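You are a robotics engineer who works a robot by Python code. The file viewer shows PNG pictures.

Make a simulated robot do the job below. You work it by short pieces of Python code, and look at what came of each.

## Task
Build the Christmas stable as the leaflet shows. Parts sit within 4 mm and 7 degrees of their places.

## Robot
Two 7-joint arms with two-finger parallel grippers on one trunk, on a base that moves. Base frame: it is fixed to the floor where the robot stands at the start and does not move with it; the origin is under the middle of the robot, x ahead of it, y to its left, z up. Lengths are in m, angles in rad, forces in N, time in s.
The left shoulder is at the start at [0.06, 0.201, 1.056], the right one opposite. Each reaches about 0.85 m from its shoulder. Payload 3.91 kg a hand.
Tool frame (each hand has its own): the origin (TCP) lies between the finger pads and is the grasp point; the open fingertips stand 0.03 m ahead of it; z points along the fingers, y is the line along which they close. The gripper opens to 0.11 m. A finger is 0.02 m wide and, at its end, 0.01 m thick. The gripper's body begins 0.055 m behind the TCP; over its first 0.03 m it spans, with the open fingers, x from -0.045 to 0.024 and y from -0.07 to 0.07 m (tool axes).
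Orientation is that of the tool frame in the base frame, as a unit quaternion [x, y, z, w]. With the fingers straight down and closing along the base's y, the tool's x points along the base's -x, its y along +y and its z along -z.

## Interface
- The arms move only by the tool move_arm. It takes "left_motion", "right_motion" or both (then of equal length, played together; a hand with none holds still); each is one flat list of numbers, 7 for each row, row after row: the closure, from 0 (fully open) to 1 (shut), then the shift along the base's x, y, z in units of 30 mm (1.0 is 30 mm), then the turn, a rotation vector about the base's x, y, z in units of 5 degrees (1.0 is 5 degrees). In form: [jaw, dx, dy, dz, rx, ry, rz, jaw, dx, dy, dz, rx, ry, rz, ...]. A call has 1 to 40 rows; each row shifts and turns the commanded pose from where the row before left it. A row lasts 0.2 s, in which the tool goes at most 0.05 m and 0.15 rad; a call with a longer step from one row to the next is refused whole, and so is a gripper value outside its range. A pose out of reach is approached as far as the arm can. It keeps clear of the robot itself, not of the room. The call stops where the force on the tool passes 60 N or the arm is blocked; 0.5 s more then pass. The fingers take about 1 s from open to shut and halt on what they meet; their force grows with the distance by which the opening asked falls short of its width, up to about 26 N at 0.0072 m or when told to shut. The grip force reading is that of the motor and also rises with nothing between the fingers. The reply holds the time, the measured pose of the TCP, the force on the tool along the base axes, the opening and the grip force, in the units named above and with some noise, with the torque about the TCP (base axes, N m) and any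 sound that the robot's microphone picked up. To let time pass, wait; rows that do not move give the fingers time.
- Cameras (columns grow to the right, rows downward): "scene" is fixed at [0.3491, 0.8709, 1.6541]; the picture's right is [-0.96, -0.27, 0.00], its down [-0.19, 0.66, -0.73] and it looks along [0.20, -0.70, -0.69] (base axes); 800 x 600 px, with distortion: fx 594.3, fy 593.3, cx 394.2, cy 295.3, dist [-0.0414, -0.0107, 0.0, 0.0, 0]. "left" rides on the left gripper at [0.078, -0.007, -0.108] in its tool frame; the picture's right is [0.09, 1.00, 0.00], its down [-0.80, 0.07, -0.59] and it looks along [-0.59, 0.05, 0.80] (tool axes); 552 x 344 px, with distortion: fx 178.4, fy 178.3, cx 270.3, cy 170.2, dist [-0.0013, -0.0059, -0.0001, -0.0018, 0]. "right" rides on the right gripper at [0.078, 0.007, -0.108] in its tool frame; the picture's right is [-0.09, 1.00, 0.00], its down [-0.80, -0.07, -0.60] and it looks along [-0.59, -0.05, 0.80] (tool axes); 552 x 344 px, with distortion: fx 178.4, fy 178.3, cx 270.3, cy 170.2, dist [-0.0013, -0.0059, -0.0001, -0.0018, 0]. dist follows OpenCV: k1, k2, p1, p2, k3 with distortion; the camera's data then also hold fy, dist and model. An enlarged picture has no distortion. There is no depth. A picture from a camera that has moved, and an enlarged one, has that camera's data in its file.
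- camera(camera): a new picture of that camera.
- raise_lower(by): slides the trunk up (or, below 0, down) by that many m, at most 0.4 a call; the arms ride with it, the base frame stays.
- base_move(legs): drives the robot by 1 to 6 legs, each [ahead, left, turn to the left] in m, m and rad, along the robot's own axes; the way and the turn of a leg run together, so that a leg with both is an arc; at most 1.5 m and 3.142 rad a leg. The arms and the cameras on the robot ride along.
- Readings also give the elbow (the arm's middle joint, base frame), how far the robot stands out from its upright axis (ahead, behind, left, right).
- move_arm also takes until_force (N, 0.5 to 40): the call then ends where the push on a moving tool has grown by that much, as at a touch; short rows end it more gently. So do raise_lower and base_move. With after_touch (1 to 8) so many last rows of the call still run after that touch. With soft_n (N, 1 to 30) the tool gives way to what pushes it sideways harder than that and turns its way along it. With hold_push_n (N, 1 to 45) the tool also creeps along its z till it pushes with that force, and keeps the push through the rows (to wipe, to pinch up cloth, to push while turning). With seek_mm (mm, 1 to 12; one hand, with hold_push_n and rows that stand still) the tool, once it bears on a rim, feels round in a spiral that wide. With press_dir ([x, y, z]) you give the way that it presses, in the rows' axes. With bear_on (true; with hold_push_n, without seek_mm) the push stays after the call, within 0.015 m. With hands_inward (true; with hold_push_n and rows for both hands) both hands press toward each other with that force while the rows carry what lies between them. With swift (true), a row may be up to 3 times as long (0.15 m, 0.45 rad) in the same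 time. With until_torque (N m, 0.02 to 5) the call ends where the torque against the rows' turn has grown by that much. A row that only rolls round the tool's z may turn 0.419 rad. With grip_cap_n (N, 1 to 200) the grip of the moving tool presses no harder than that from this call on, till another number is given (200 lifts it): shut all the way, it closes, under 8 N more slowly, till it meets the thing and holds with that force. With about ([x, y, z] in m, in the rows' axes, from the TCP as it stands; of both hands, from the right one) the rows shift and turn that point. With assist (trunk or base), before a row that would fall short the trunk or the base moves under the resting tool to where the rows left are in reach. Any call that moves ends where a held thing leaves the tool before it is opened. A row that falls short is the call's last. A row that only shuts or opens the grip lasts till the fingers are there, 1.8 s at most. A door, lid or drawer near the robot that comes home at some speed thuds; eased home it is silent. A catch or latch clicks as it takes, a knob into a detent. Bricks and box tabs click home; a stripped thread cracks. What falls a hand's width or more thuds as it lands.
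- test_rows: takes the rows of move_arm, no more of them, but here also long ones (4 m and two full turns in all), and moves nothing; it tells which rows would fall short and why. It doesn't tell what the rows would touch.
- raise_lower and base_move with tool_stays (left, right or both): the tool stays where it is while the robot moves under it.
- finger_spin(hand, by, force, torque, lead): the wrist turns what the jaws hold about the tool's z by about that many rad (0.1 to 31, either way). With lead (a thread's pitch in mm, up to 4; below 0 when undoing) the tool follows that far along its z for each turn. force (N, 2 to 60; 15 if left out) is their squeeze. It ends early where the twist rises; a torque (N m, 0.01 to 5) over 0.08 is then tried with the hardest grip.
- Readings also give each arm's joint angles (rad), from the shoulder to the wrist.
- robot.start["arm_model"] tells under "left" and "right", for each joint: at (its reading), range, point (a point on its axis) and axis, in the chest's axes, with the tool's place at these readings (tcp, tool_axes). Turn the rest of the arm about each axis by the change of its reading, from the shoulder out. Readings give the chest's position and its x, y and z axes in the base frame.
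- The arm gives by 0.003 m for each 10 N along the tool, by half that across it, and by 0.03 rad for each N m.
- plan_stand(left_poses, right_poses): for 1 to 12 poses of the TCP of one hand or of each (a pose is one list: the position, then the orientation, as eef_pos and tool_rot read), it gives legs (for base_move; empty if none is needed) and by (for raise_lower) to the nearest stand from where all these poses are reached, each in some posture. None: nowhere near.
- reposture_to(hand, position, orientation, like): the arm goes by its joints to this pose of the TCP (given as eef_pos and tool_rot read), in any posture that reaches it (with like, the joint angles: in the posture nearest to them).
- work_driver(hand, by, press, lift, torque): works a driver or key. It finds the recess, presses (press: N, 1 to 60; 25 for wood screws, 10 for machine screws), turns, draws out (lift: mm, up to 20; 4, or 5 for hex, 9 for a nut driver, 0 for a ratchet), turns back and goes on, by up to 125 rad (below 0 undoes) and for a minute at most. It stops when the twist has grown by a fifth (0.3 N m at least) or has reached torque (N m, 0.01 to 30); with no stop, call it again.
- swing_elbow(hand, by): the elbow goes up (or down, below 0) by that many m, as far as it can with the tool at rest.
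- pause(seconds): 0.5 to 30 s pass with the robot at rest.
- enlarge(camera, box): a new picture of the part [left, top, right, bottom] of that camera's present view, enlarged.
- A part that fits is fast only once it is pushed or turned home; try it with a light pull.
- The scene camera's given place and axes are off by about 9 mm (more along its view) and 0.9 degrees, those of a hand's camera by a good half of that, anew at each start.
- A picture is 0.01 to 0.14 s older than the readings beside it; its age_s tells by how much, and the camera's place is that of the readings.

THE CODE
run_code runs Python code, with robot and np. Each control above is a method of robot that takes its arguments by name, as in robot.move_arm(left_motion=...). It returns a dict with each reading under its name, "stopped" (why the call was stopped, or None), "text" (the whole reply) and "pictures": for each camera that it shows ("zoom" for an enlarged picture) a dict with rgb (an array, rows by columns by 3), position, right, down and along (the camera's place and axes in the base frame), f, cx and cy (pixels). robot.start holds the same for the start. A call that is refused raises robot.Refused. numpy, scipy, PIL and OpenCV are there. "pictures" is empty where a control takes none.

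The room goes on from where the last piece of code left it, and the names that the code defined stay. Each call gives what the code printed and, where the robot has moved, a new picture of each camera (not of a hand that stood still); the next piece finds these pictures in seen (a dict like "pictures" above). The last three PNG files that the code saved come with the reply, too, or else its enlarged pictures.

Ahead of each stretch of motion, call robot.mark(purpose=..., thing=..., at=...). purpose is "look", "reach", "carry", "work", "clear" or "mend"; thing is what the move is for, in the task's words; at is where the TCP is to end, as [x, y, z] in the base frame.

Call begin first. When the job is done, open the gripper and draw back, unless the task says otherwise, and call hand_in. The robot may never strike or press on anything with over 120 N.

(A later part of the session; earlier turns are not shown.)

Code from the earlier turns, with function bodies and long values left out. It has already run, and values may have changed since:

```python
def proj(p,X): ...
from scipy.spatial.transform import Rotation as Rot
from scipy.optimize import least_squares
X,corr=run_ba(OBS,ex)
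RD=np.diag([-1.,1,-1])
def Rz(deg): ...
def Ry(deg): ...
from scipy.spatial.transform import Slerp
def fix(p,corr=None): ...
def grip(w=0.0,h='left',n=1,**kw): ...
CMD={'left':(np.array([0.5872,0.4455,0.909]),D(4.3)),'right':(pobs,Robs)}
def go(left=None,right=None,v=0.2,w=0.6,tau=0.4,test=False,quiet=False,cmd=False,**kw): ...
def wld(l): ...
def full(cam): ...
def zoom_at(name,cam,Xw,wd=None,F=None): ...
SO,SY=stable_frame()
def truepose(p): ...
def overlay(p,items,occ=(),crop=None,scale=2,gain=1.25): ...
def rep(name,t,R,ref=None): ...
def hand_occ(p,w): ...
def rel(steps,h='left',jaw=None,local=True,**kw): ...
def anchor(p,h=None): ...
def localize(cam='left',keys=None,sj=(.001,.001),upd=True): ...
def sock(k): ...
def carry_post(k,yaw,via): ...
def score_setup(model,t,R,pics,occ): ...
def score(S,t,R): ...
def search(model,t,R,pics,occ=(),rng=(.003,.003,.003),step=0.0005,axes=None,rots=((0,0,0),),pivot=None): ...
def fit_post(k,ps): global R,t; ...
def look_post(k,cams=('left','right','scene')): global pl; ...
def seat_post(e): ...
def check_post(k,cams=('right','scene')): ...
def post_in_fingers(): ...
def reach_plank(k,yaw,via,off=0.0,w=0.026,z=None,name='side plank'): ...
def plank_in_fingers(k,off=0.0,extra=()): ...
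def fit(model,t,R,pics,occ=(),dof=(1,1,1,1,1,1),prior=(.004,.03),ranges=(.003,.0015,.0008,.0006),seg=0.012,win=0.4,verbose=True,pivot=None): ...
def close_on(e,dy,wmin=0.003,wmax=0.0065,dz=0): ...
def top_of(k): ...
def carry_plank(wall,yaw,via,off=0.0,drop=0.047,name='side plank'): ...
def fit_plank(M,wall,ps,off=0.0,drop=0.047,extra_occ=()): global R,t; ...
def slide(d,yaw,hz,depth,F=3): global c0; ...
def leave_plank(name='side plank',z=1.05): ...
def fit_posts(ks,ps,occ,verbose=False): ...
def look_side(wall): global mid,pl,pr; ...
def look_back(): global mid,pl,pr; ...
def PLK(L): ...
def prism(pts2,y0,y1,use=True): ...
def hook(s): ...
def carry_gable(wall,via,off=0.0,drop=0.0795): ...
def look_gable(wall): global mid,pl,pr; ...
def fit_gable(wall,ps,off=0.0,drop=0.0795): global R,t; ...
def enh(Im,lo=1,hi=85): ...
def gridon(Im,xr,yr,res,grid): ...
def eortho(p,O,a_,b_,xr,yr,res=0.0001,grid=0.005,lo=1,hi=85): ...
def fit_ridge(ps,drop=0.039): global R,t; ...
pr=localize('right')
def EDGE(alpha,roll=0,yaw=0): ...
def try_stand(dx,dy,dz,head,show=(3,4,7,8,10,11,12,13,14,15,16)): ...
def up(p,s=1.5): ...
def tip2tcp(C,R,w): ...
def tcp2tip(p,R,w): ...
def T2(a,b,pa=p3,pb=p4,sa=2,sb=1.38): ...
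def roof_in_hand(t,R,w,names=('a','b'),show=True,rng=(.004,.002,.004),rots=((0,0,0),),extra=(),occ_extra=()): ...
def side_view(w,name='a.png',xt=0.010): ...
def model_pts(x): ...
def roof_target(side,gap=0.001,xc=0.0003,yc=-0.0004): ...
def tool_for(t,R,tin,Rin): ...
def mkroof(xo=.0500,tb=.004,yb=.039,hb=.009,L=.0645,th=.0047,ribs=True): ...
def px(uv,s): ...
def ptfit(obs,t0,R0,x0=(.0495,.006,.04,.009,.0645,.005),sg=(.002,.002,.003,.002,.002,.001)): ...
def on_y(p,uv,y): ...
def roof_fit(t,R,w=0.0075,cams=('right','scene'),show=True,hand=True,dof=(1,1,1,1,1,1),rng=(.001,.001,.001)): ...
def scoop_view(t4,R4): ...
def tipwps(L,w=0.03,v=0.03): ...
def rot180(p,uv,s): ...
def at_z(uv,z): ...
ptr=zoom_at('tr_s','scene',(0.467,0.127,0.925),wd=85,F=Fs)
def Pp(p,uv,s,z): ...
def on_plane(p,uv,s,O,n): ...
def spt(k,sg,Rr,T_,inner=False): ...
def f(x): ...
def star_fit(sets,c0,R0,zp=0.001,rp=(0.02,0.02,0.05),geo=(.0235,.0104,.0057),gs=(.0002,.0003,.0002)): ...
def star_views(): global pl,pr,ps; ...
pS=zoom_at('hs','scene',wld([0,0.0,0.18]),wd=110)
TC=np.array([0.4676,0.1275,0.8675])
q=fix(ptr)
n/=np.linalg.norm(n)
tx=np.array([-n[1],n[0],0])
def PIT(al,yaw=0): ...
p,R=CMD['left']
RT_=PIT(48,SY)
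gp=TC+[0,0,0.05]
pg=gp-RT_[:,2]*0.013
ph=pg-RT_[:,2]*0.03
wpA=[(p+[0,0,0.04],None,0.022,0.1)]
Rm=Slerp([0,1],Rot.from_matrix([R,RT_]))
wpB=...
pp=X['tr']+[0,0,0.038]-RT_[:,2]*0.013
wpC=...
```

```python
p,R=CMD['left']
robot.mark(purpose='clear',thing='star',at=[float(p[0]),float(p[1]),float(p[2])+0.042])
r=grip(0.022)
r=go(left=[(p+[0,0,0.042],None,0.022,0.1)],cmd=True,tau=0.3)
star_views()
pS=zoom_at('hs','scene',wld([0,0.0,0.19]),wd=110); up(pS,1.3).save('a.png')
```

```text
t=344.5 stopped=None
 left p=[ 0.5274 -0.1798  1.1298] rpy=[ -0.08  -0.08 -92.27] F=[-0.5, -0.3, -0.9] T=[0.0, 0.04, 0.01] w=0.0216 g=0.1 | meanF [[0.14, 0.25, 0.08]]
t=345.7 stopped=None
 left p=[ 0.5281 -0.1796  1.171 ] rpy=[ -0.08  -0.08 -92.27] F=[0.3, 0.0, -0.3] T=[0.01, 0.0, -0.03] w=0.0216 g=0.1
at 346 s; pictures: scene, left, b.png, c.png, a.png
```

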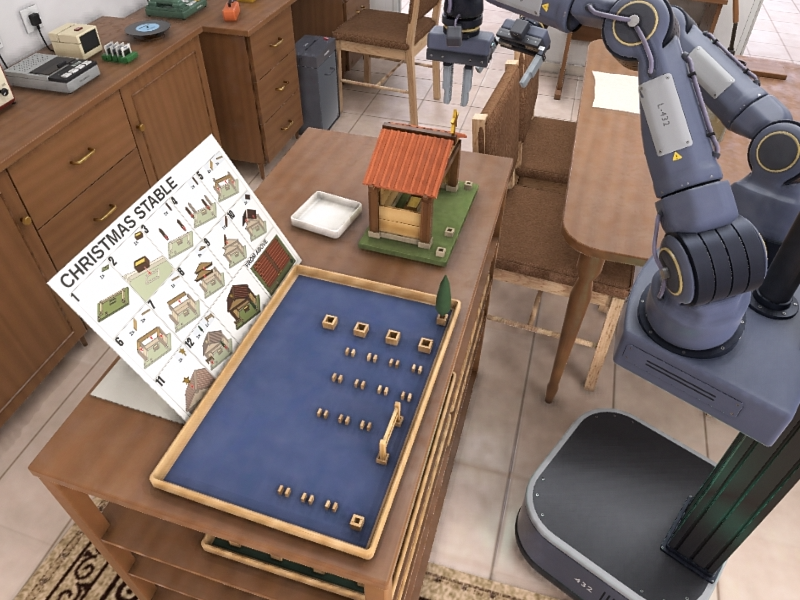

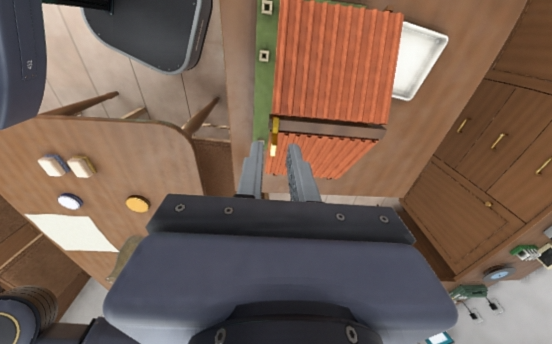

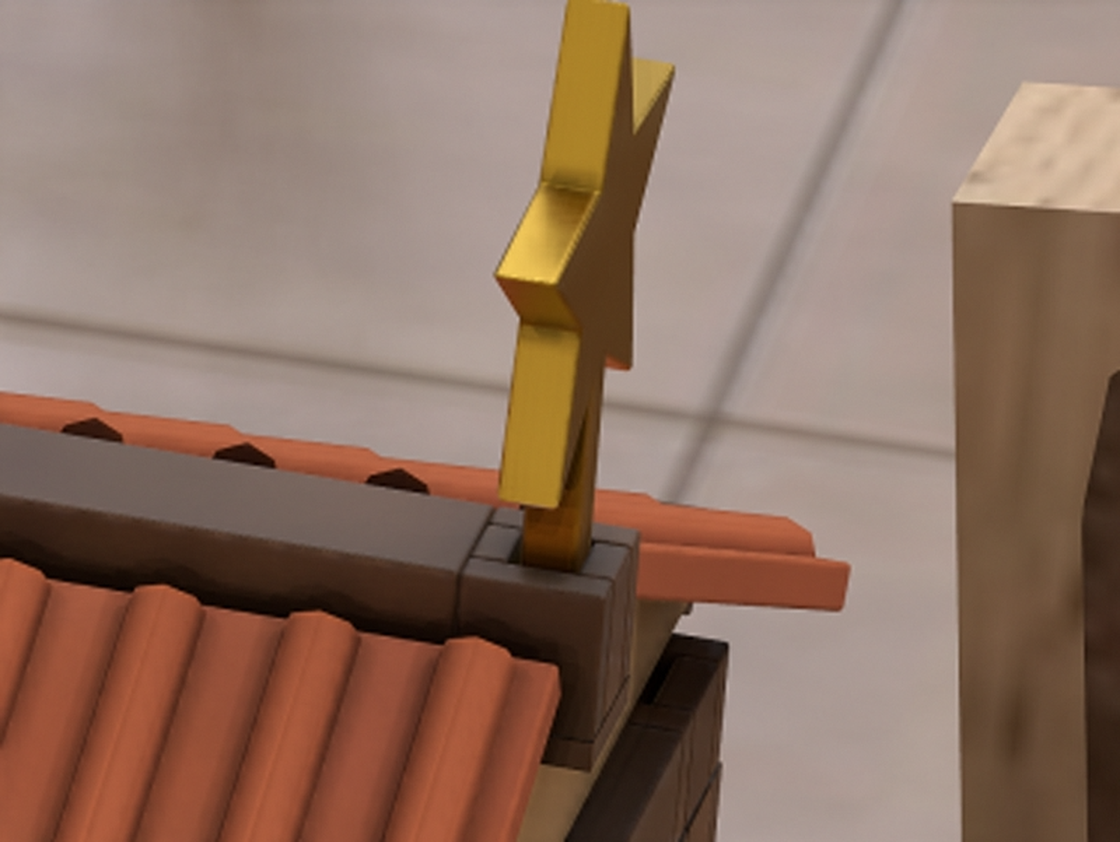

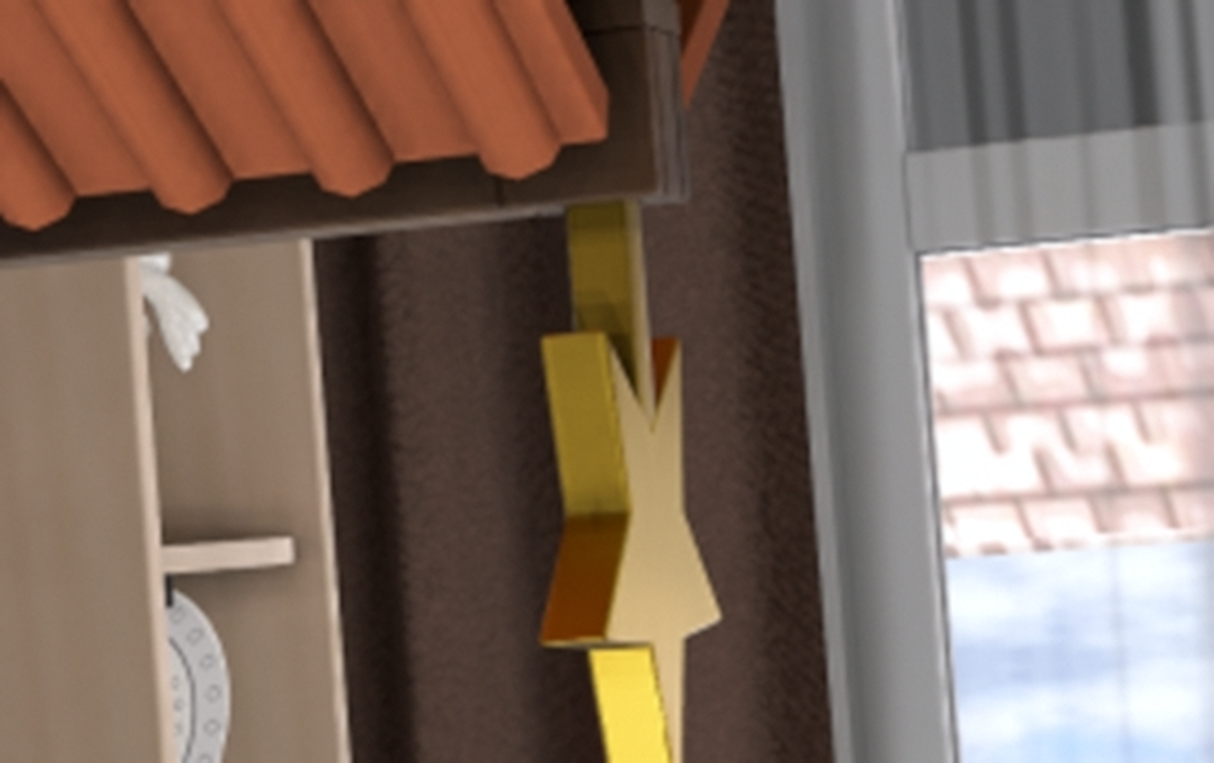

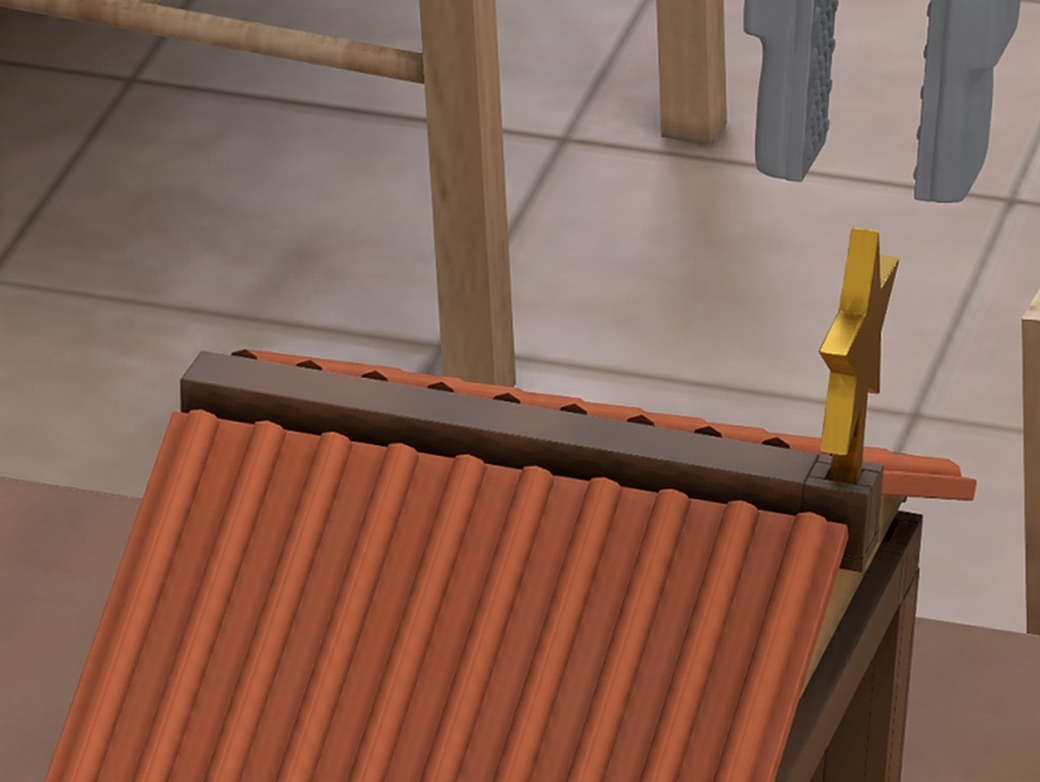

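```python
p,R=CMD['left']; Rm=Slerp([0,1],Rot.from_matrix([R,RT_]))
gp=TC+[0,0,0.049]; pg=gp-RT_[:,2]*0.013; ph=pg-RT_[:,2]*0.032
wpB=[(p+[-0.03,0.06,0.003],Rm(0.15).as_matrix(),0.03),((0.425,0.09,1.06),Rm(0.85).as_matrix(),0.05),(ph-RT_[:,2]*0.03,RT_,0.05),(ph,RT_,0.05,0.1)]
go(left=wpB,cmd=True,test=True)
robot.mark(purpose='reach',thing='tree',at=[float(x) for x in pg])
r=go(left=wpB,cmd=True,v=0.2,w=0.7)
print(r['left_joint angles'],r['left_elbow'])
Fl=full('left'); pl=zoom_at('t_l','left',TC+[0,0,0.04],wd=150,F=Fl); up(pl,2.2).save('a.png')
ps=zoom_at('t_s','scene',TC+[-0.01,0,0.06],wd=100); up(ps,1.3).save('b.png')
```

```text
18 every row is in reach
t=350.3 stopped=None
 left p=[0.4369 0.1278 0.9502] rpy=[ -0.15 -42.09  -2.15] F=[-0.1, -0.5, 0.2] T=[-0.01, 0.0, -0.03] w=0.0504 g=0.1
[-0.159, 0.496, -0.576, 2.489, 0.119, -0.641, -0.098] [0.2621, 0.1697, 1.4128]
at 350 s; pictures: scene, left, a.png, b.png
```

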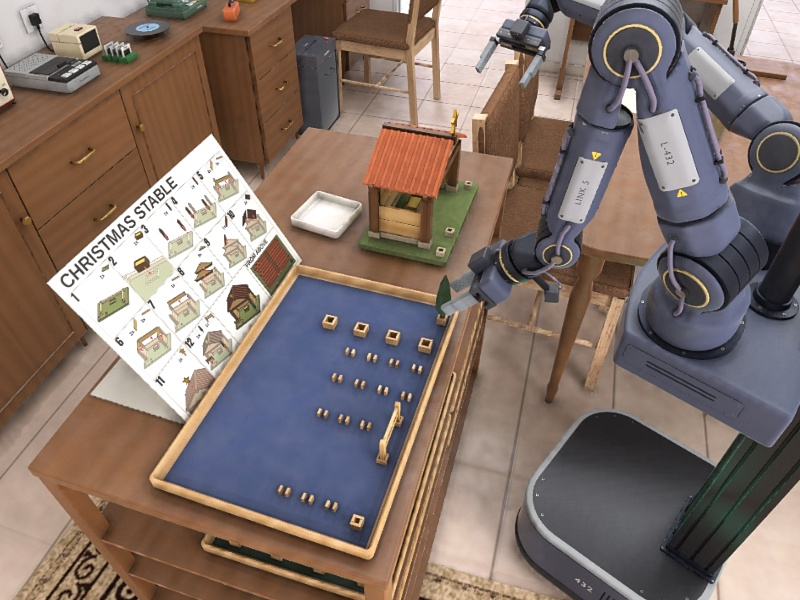

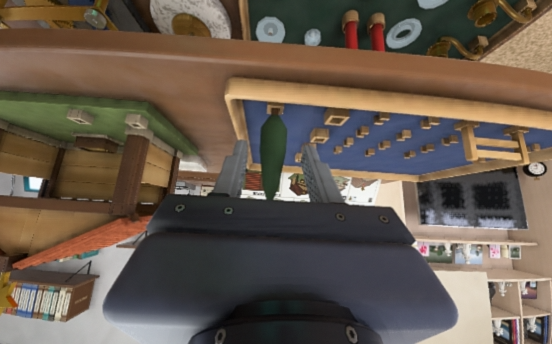

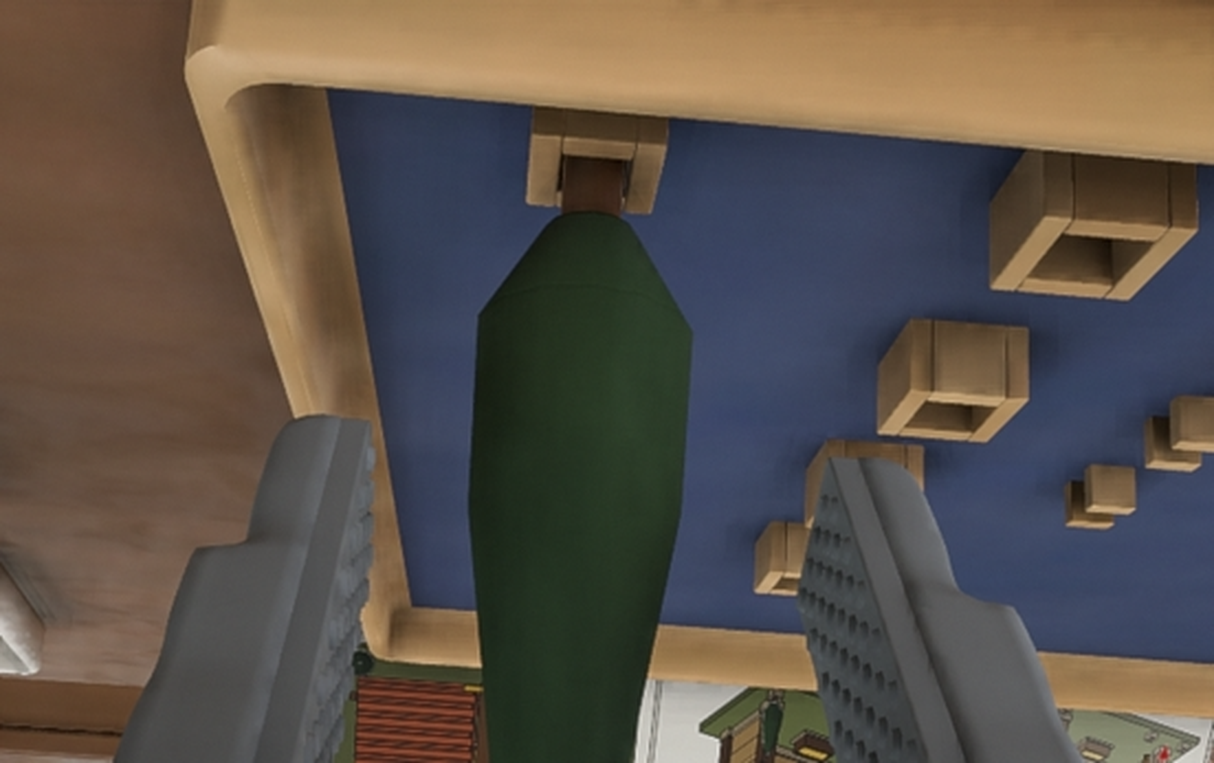

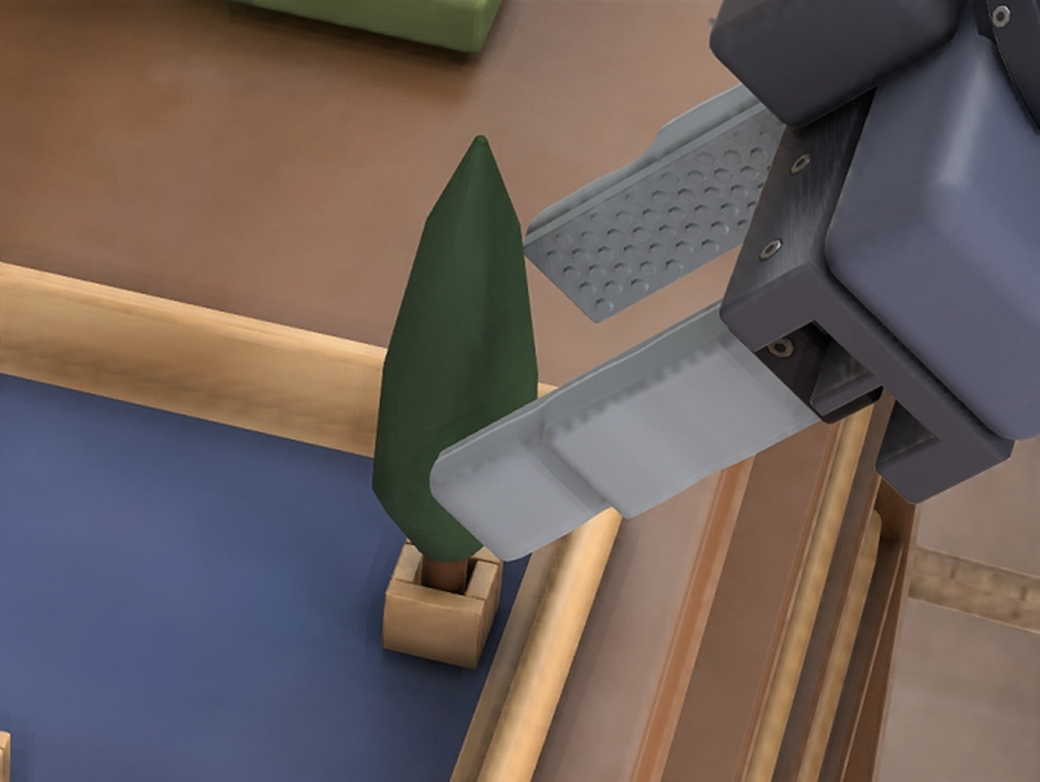

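```python
tp,Rt=truepose(pl); cs=[]
for uvs in (((479,316),(693,332)),((469,497),(681,515))):
    a_,b_=[on_plane(pl,uv,2.2,TC,Rz(SY)[:,0]) for uv in uvs]; cs.append((a_+b_)/2); print(((a_+b_)/2).round(4),np.linalg.norm(a_-b_)/2,(Rt.T@((a_+b_)/2-tp)*1000).round(1))
print(tp,CMD['left'][0])
# the fence, seen from here
pf=zoom_at('f_l','left',(0.4865,0.394,0.893),wd=92,F=Fl); up(pf,2.2).save('c.png')
anchor(pl,'left'); gp=np.array([TC[0],np.mean(cs,0)[1],cs[0][2]+0.015]); pg=gp-RT_[:,2]*0.013; print(gp)
r=go(left=[(pg-RT_[:,2]*0.012,RT_,0.044,0.06),(pg,RT_,0.038,0.05)],cmd=True,tau=0.3)
Fl=full('left'); pl=zoom_at('t_l','left',TC+[0,0,0.035],wd=150,F=Fl); up(pl,2.2).save('a.png')
ps=zoom_at('t_s','scene',TC+[-0.01,0,0.06],wd=100); up(ps,1.3).save('b.png')
```

```text
[0.4675 0.1246 0.8997] 0.013914037069691514 [10.6 -1.2 57.8]
[0.4675 0.1246 0.9244] 0.013415743399677663 [-5.9 -1.3 39.5]
[0.4368 0.1271 0.9498] [0.4375 0.1287 0.9499]
[0.4676 0.1246 0.9147]
t=352.0 stopped=None
 left p=[0.4601 0.1259 0.9251] rpy=[  0.13 -41.83  -2.26] F=[0.0, 0.0, 0.1] T=[0.0, -0.01, 0.01] w=0.0429 g=0.0
at 352 s; pictures: scene, left, c.png, a.png, b.png
```

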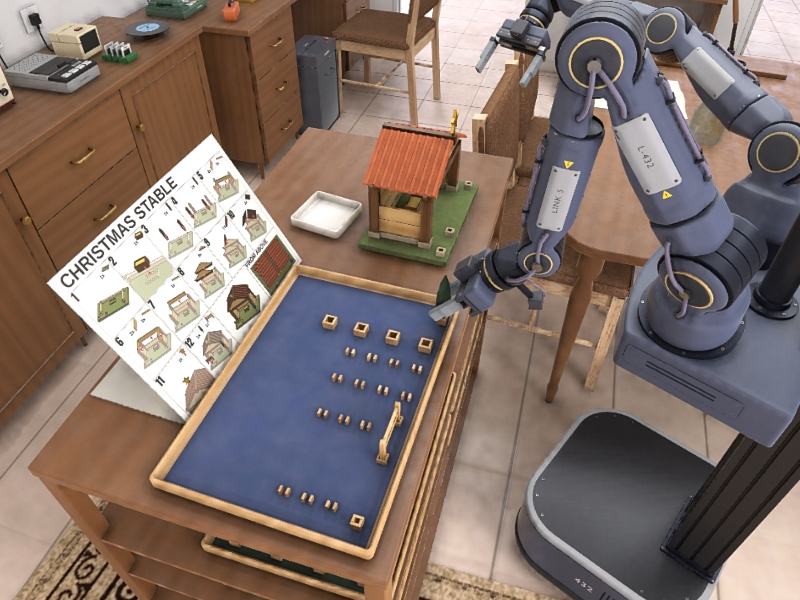

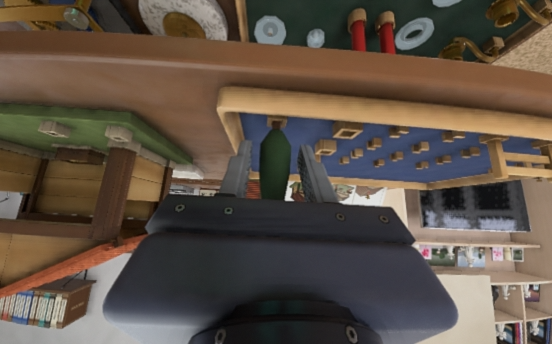

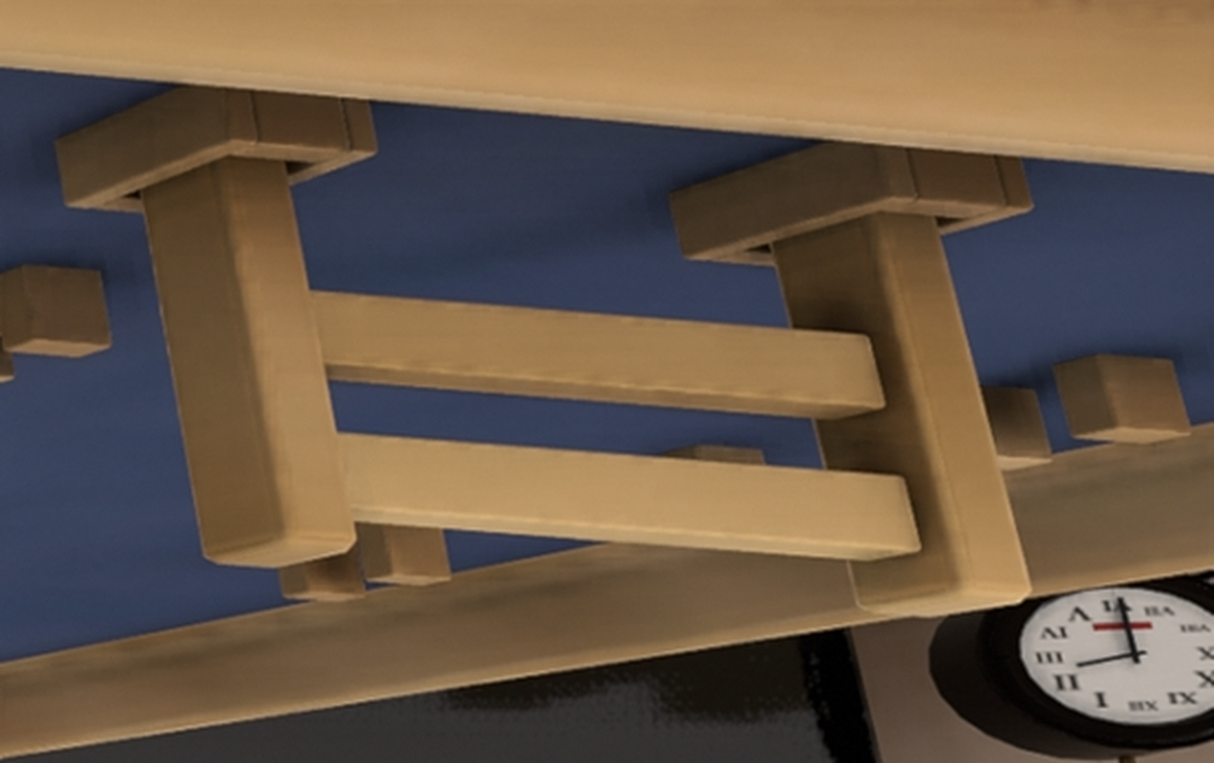

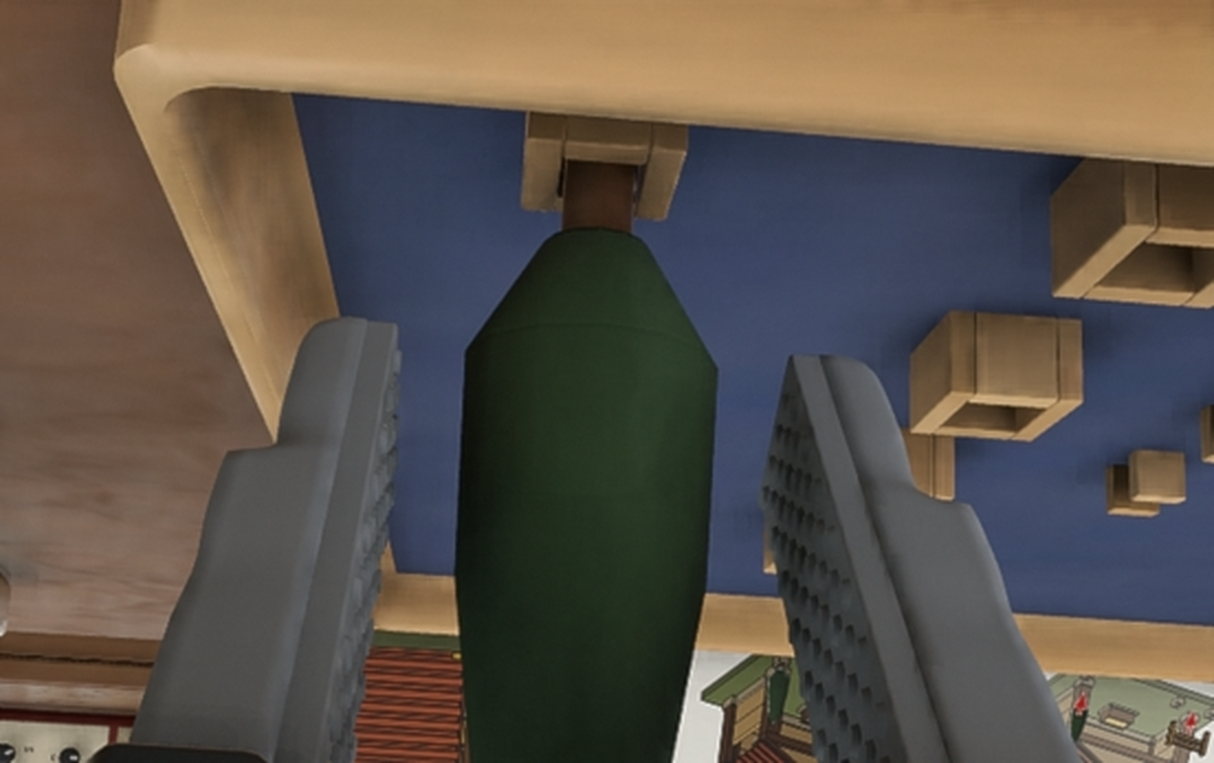

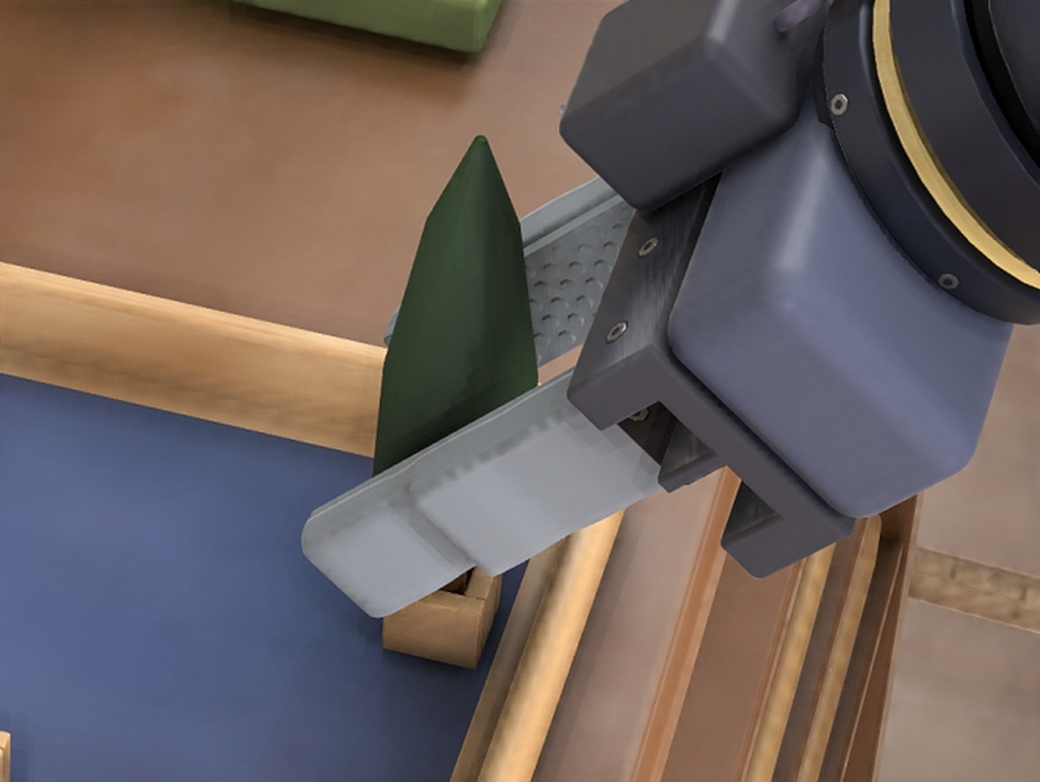

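```python
tp,Rt=truepose(pl); es=[]
for uvs in (((465,352),(718,372)),((455,574),(707,596))):
    a_,b_=[on_plane(pl,uv,2.2,TC,Rz(SY)[:,0]) for uv in uvs]; es.append(Rt.T@((a_+b_)/2-tp)*1000); print(((a_+b_)/2).round(4),np.linalg.norm(a_-b_)/2,es[-1].round(1))
ey_=np.mean(es,0)[1]
if abs(ey_)>0.5: r=rel([(0,ey_,0),(0,0,0)],jaw=0.033,quiet=True)
r=grip(0.0); assert 0.022<r['left_gripper_width']<0.03
p,R=CMD['left']; tpg,Rtg=truepose(full('left')); tb_t=Rtg.T@(np.array([TC[0],tpg[1]-0.0004,cs[0][2]-0.0329])-tpg); print('trunk end in tool',tb_t)
robot.mark(purpose='carry',thing='tree',at=[float(p[0]),float(p[1]),float(p[2])+0.035])
r=go(left=[(p+[0,0,0.017],None,0.0,0.04),(p+[0,0,0.035],None,0.0,0.07)],cmd=True,tau=0.3)
Fl=full('left'); pl=zoom_at('t_l','left',TC+[0,0,0.06],wd=150,F=Fl); up(pl,2.2).save('a.png')
ps=zoom_at('t_s','scene',TC+[-0.01,0,0.085],wd=100); up(ps,1.3).save('b.png')
```

```text
[0.4675 0.1259 0.9003] 0.01385581818694 [10.4 -0.6 21.1]
[0.4675 0.126  0.9251] 0.013355859662154307 [-6.1 -0.5  2.6]
  moved [ 0.  -0.4  0.3]
t=353.6 stopped=None
 left p=[0.4597 0.125  0.9241] rpy=[  0.32 -41.83  -2.45] F=[-0.3, 0.4, 1.0] T=[-0.01, -0.01, 0.02] w=0.0261 g=25.7 | meanF [[-0.12, -0.27, -0.01]]
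trunk end in tool [ 0.0342 -0.0004  0.0479]
t=355.0 stopped=None
 left p=[0.4601 0.1262 0.9595] rpy=[  0.32 -41.83  -2.45] F=[-0.3, -0.5, 0.0] T=[0.01, -0.01, -0.01] w=0.0261 g=25.6
at 355 s; pictures: scene, left, a.png, b.png
```

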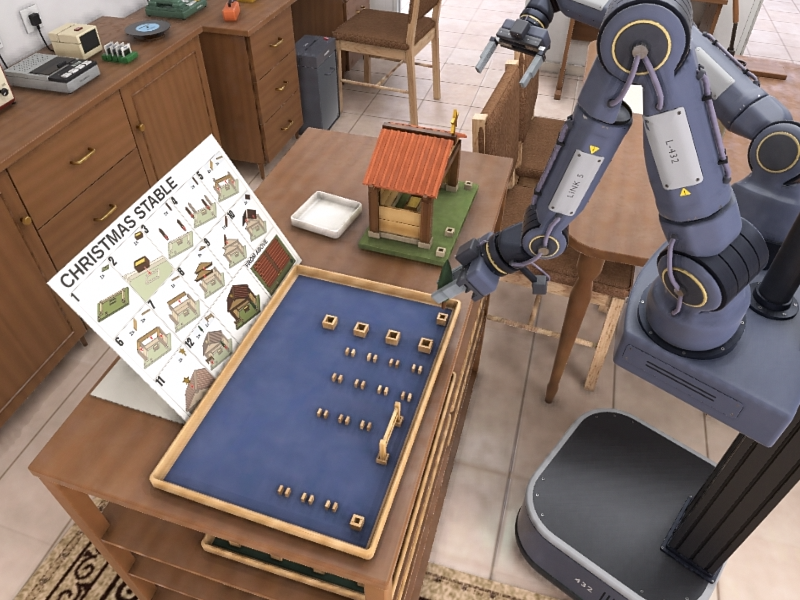

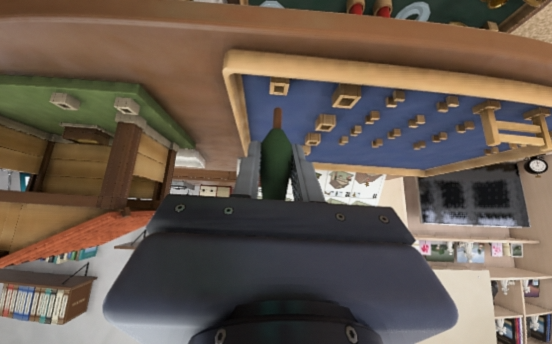

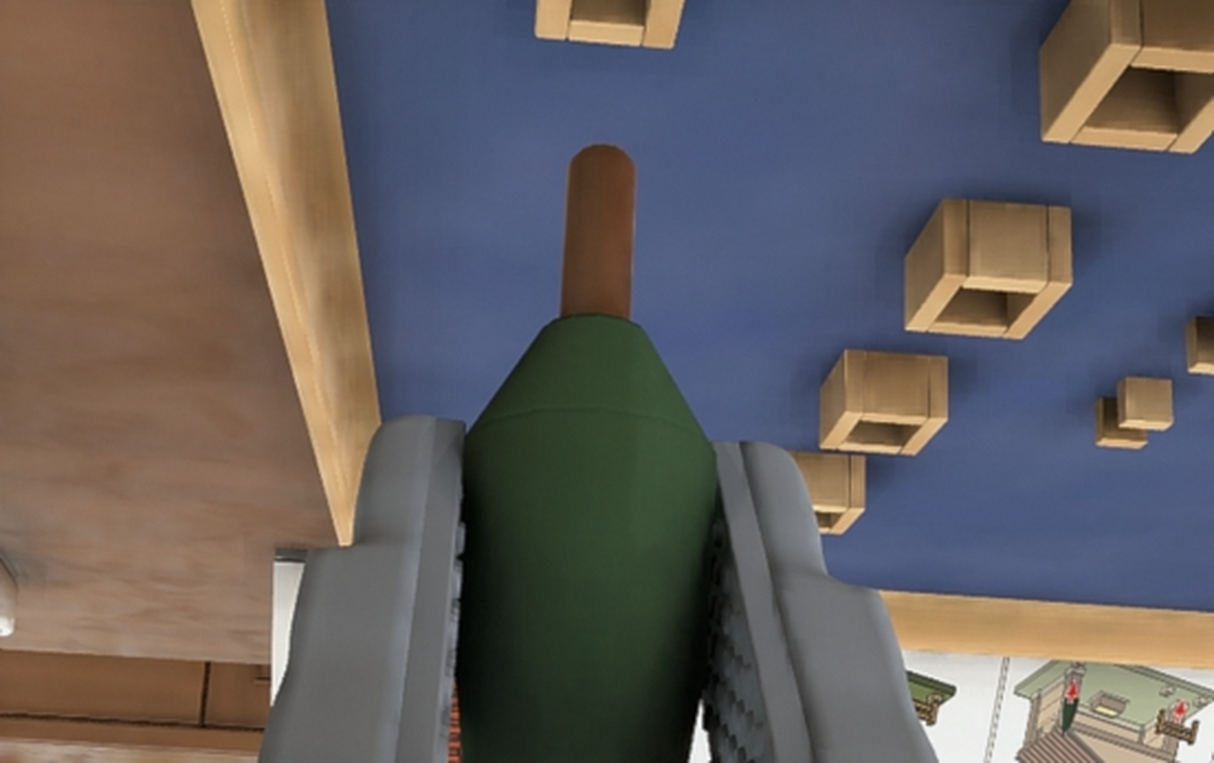

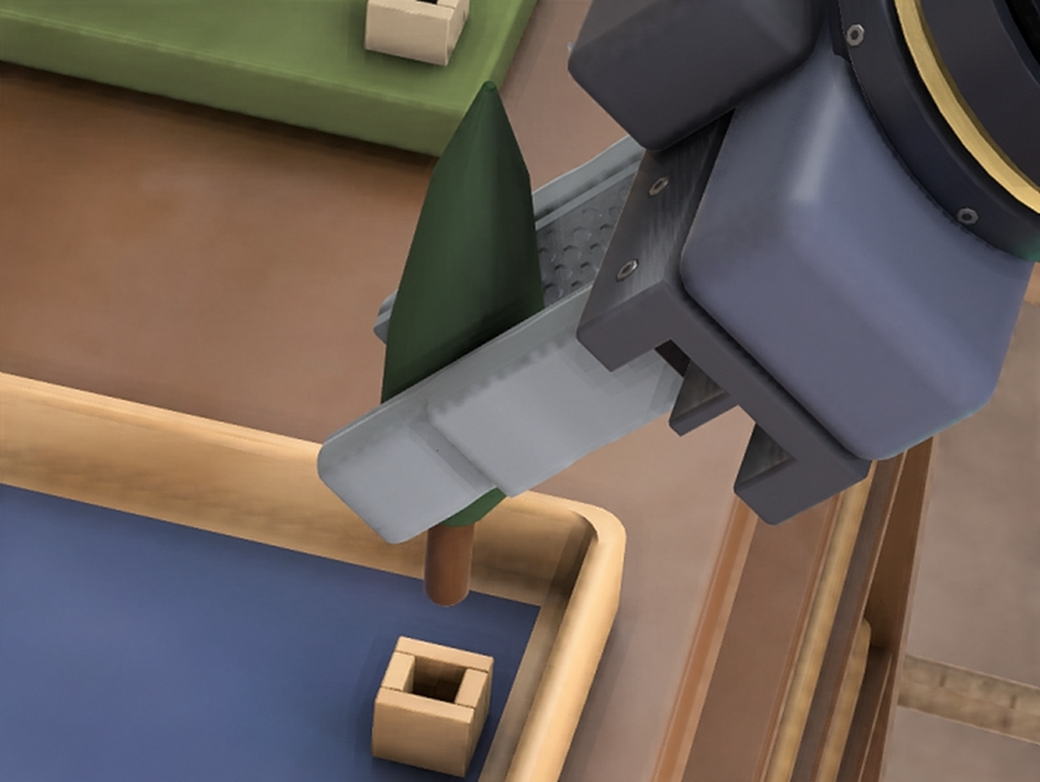

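```python
anchor(pl,'left'); p,R=CMD['left']
pH=X['tr']+[0,0,0.007]-RT_@tb_t; print(pH,p)
wp=[(p+[-0.006,-0.04,0.012],RT_,0.0),(pH+[-0.035,0.05,0.02],RT_,0.0),(pH+[-0.008,0,0.008],RT_,0.0,0.12),(pH+[-0.001,0,0],RT_,0.0,0.05)]
go(left=wp,cmd=True,test=True)
robot.mark(purpose='carry',thing='tree',at=[float(pH[0]),float(pH[1]),float(pH[2])-0.021])
r=go(left=wp,cmd=True,v=0.18,tau=0.5)
print(r['left_joint angles'],r['left_elbow'])
def tree_views():
    global pl,ps,pr
    c=X['tr']+[0,0,0.008]
    pl=zoom_at('th_l','left',c,wd=70); ps=zoom_at('th_s','scene',c,wd=36); pr=zoom_at('th_r','right',c,wd=46)
    up(pl,2.2).save('a.png'); up(ps,1.4).save('b.png'); up(pr,2.2).save('c.png')
tree_views()
```

```text
[ 0.4993 -0.3035  0.9557] [0.4597 0.1264 0.9593]
16 every row is in reach
t=359.4 stopped=None
 left p=[ 0.4989 -0.3051  0.9565] rpy=[ -0.1 -42.2  -2.3] F=[0.0, -0.1, -0.1] T=[0.02, 0.03, 0.02] w=0.0261 g=26.4
[-1.18, 1.761, -1.463, 1.267, 1.023, 0.7, 0.534] [0.071, -0.1687, 1.1742]
at 359 s; pictures: scene, left, a.png, b.png, c.png
```

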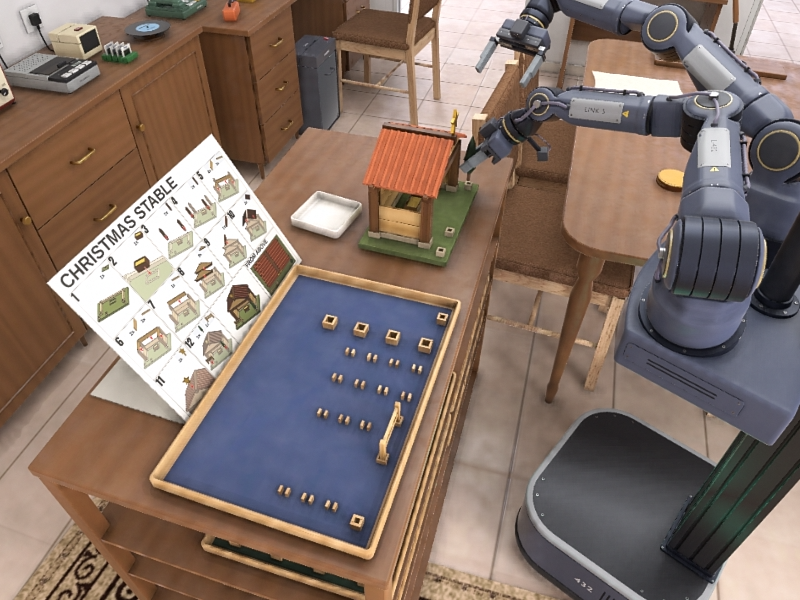

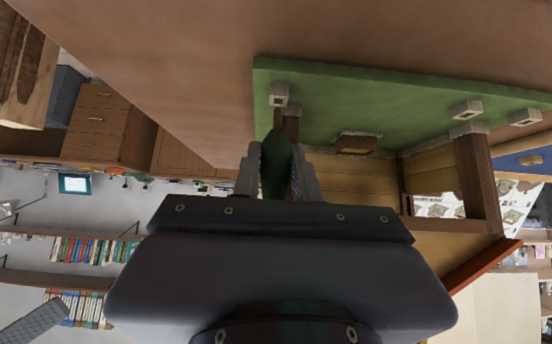

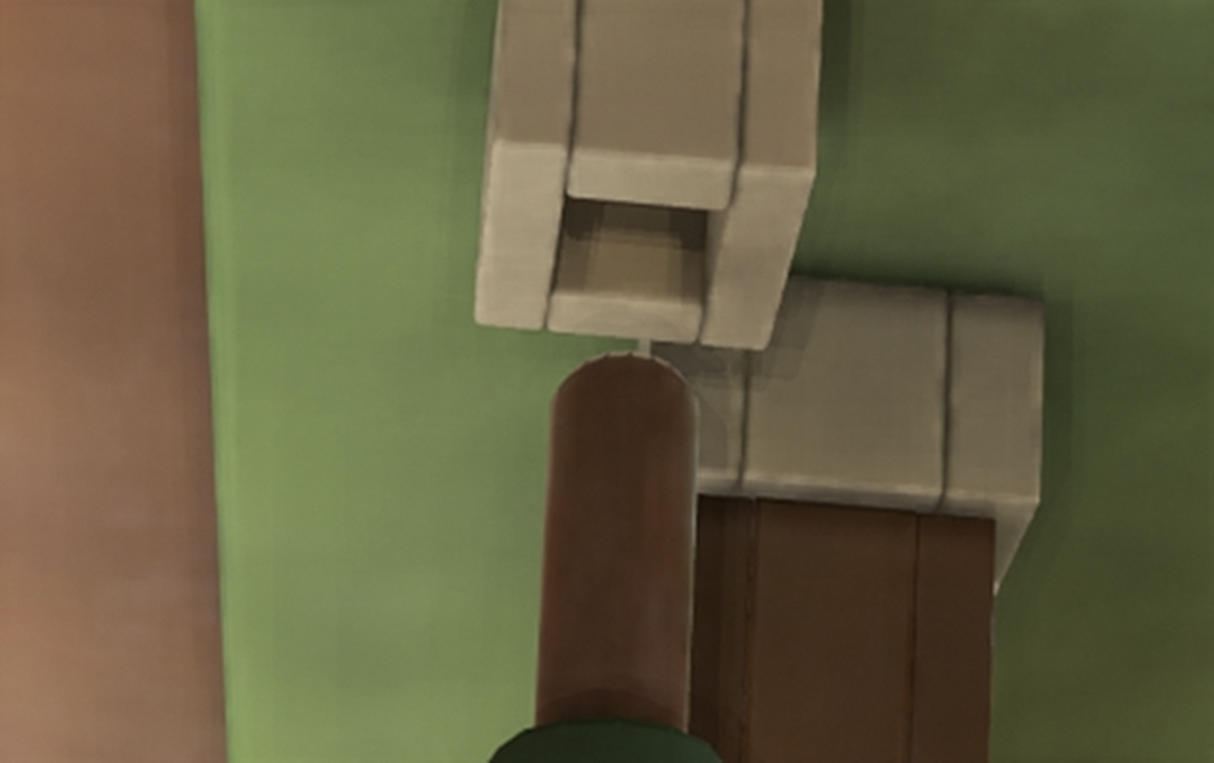

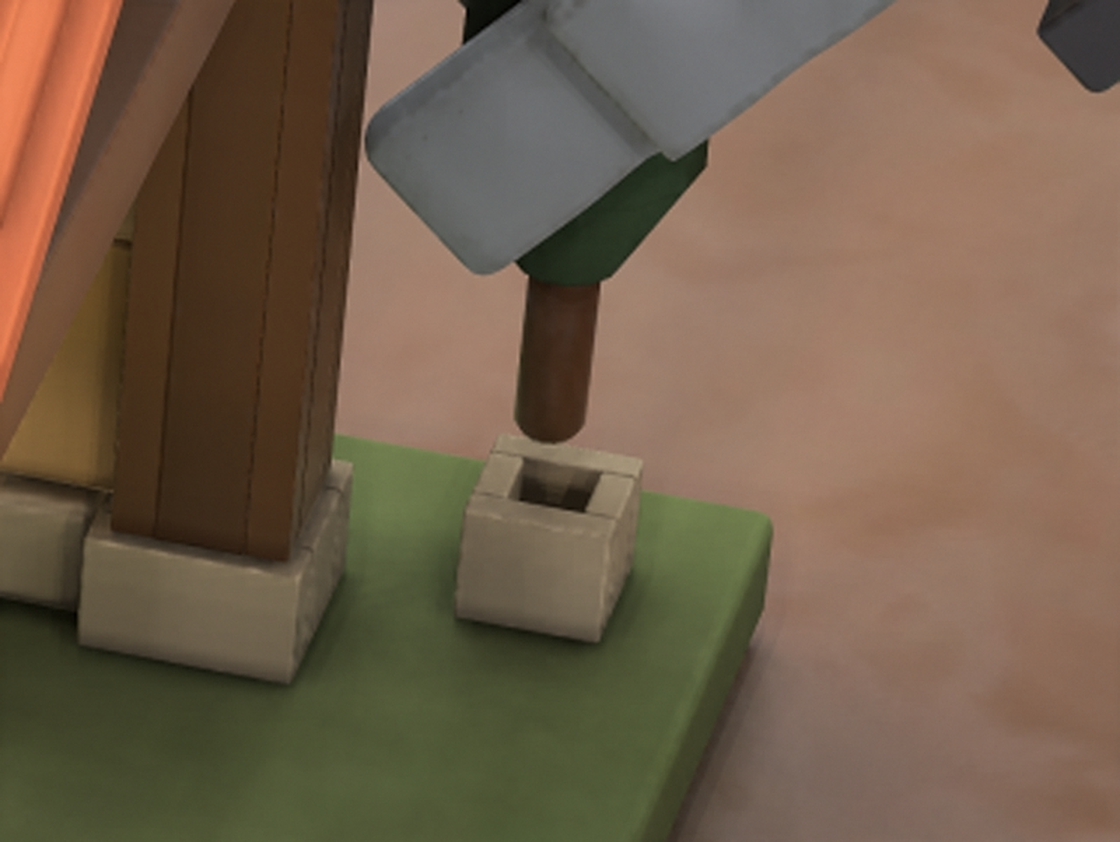

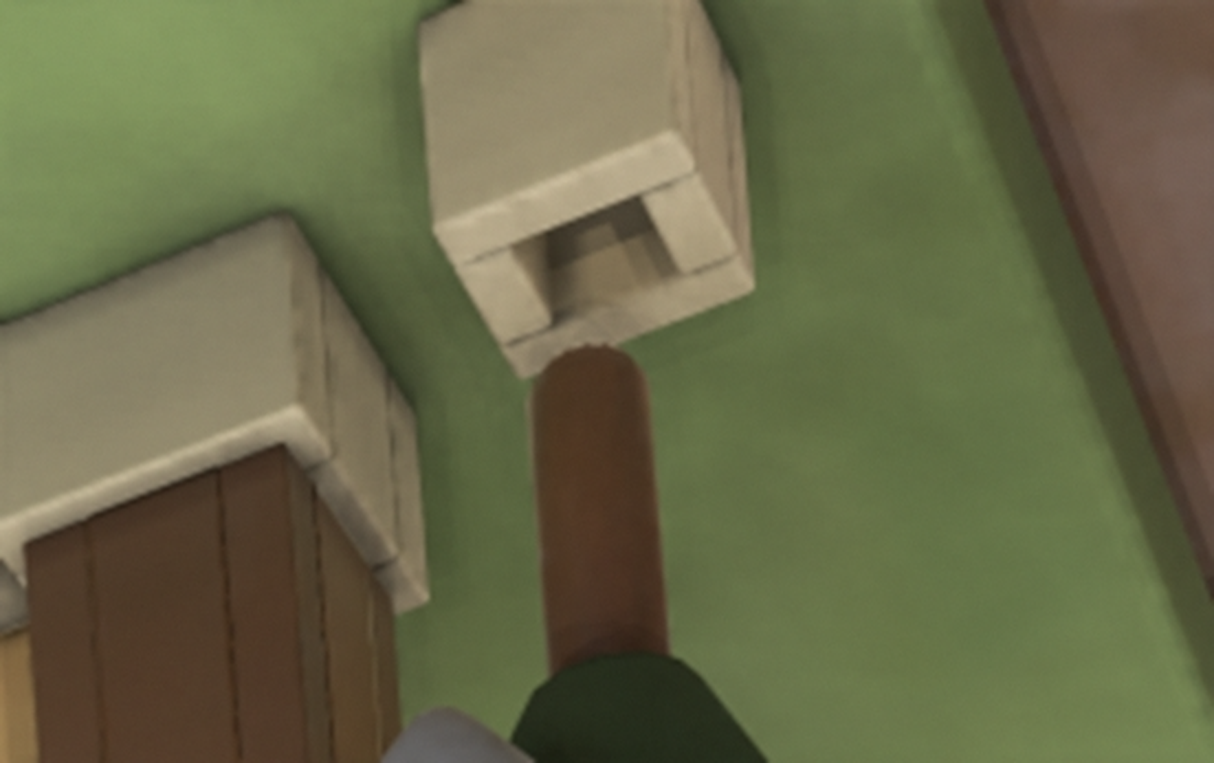

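```python
def offs(X0,L):
    def f(d): return np.concatenate([((proj(fix(p),X0+d)-proj(fix(p),X0))-(np.array(b,float)-np.array(a,float))/s_)*np.array([1,wv]) for p,s_,a,b,wv in L])
    s=least_squares(f,np.zeros(3),x_scale=.001); print('offset local',(Rz(SY).T@s.x*1000).round(2),'res',s.fun.round(1)); return Rz(SY).T@s.x*1000
d=offs(X['tr'],[(pl,2.2,(635.5,249),(625,403),0.3),(ps,1.4,(555,485),(550,418),0.3),(pr,2.2,(596,260),(590,395),0.3)])
d2=offs(X['tr'],[(pl,2.2,(635.5,249),(612,722),0.3),(ps,1.4,(555,485),(563,283),0.3),(pr,2.2,(596,260),(609,665),0.3)])
```

```text
offset local [1.2  0.03 8.44] res [ 0.4 -0.1  0.8 -0.2 -0.8  0. ]
offset local [ 1.36  0.26 26.31] res [ 0.4 -1.5  0.6 -1.4 -0.7  0.6]
at 359 s; pictures: none, as the robot has not moved
```

```python
r=rel([(-0.8,0,-1.5),(-0.3,0,-2),(0,0,-2),(0,0,-1.5),(0,0,-1.2),(0,0,-1.2),(0,0,-1.8),(0,0,-2.5),(0,0,-2.5),(0,0,-2),(0,0,-1.5),(0,0,-1),(0,0,-0.8),(0,0,-0.6)],until_force=3)
tree_views()
```

```text
t=362.4 stopped=None
 left p=[ 0.4985 -0.3042  0.9353] rpy=[  0.1 -42.2  -2.5] F=[-0.1, 1.2, 2.8] T=[0.0, -0.02, 0.03] w=0.0261 g=26.0
  moved [ -0.4   0.9 -21.2]
at 362 s; pictures: scene, left, a.png, b.png, c.png
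```

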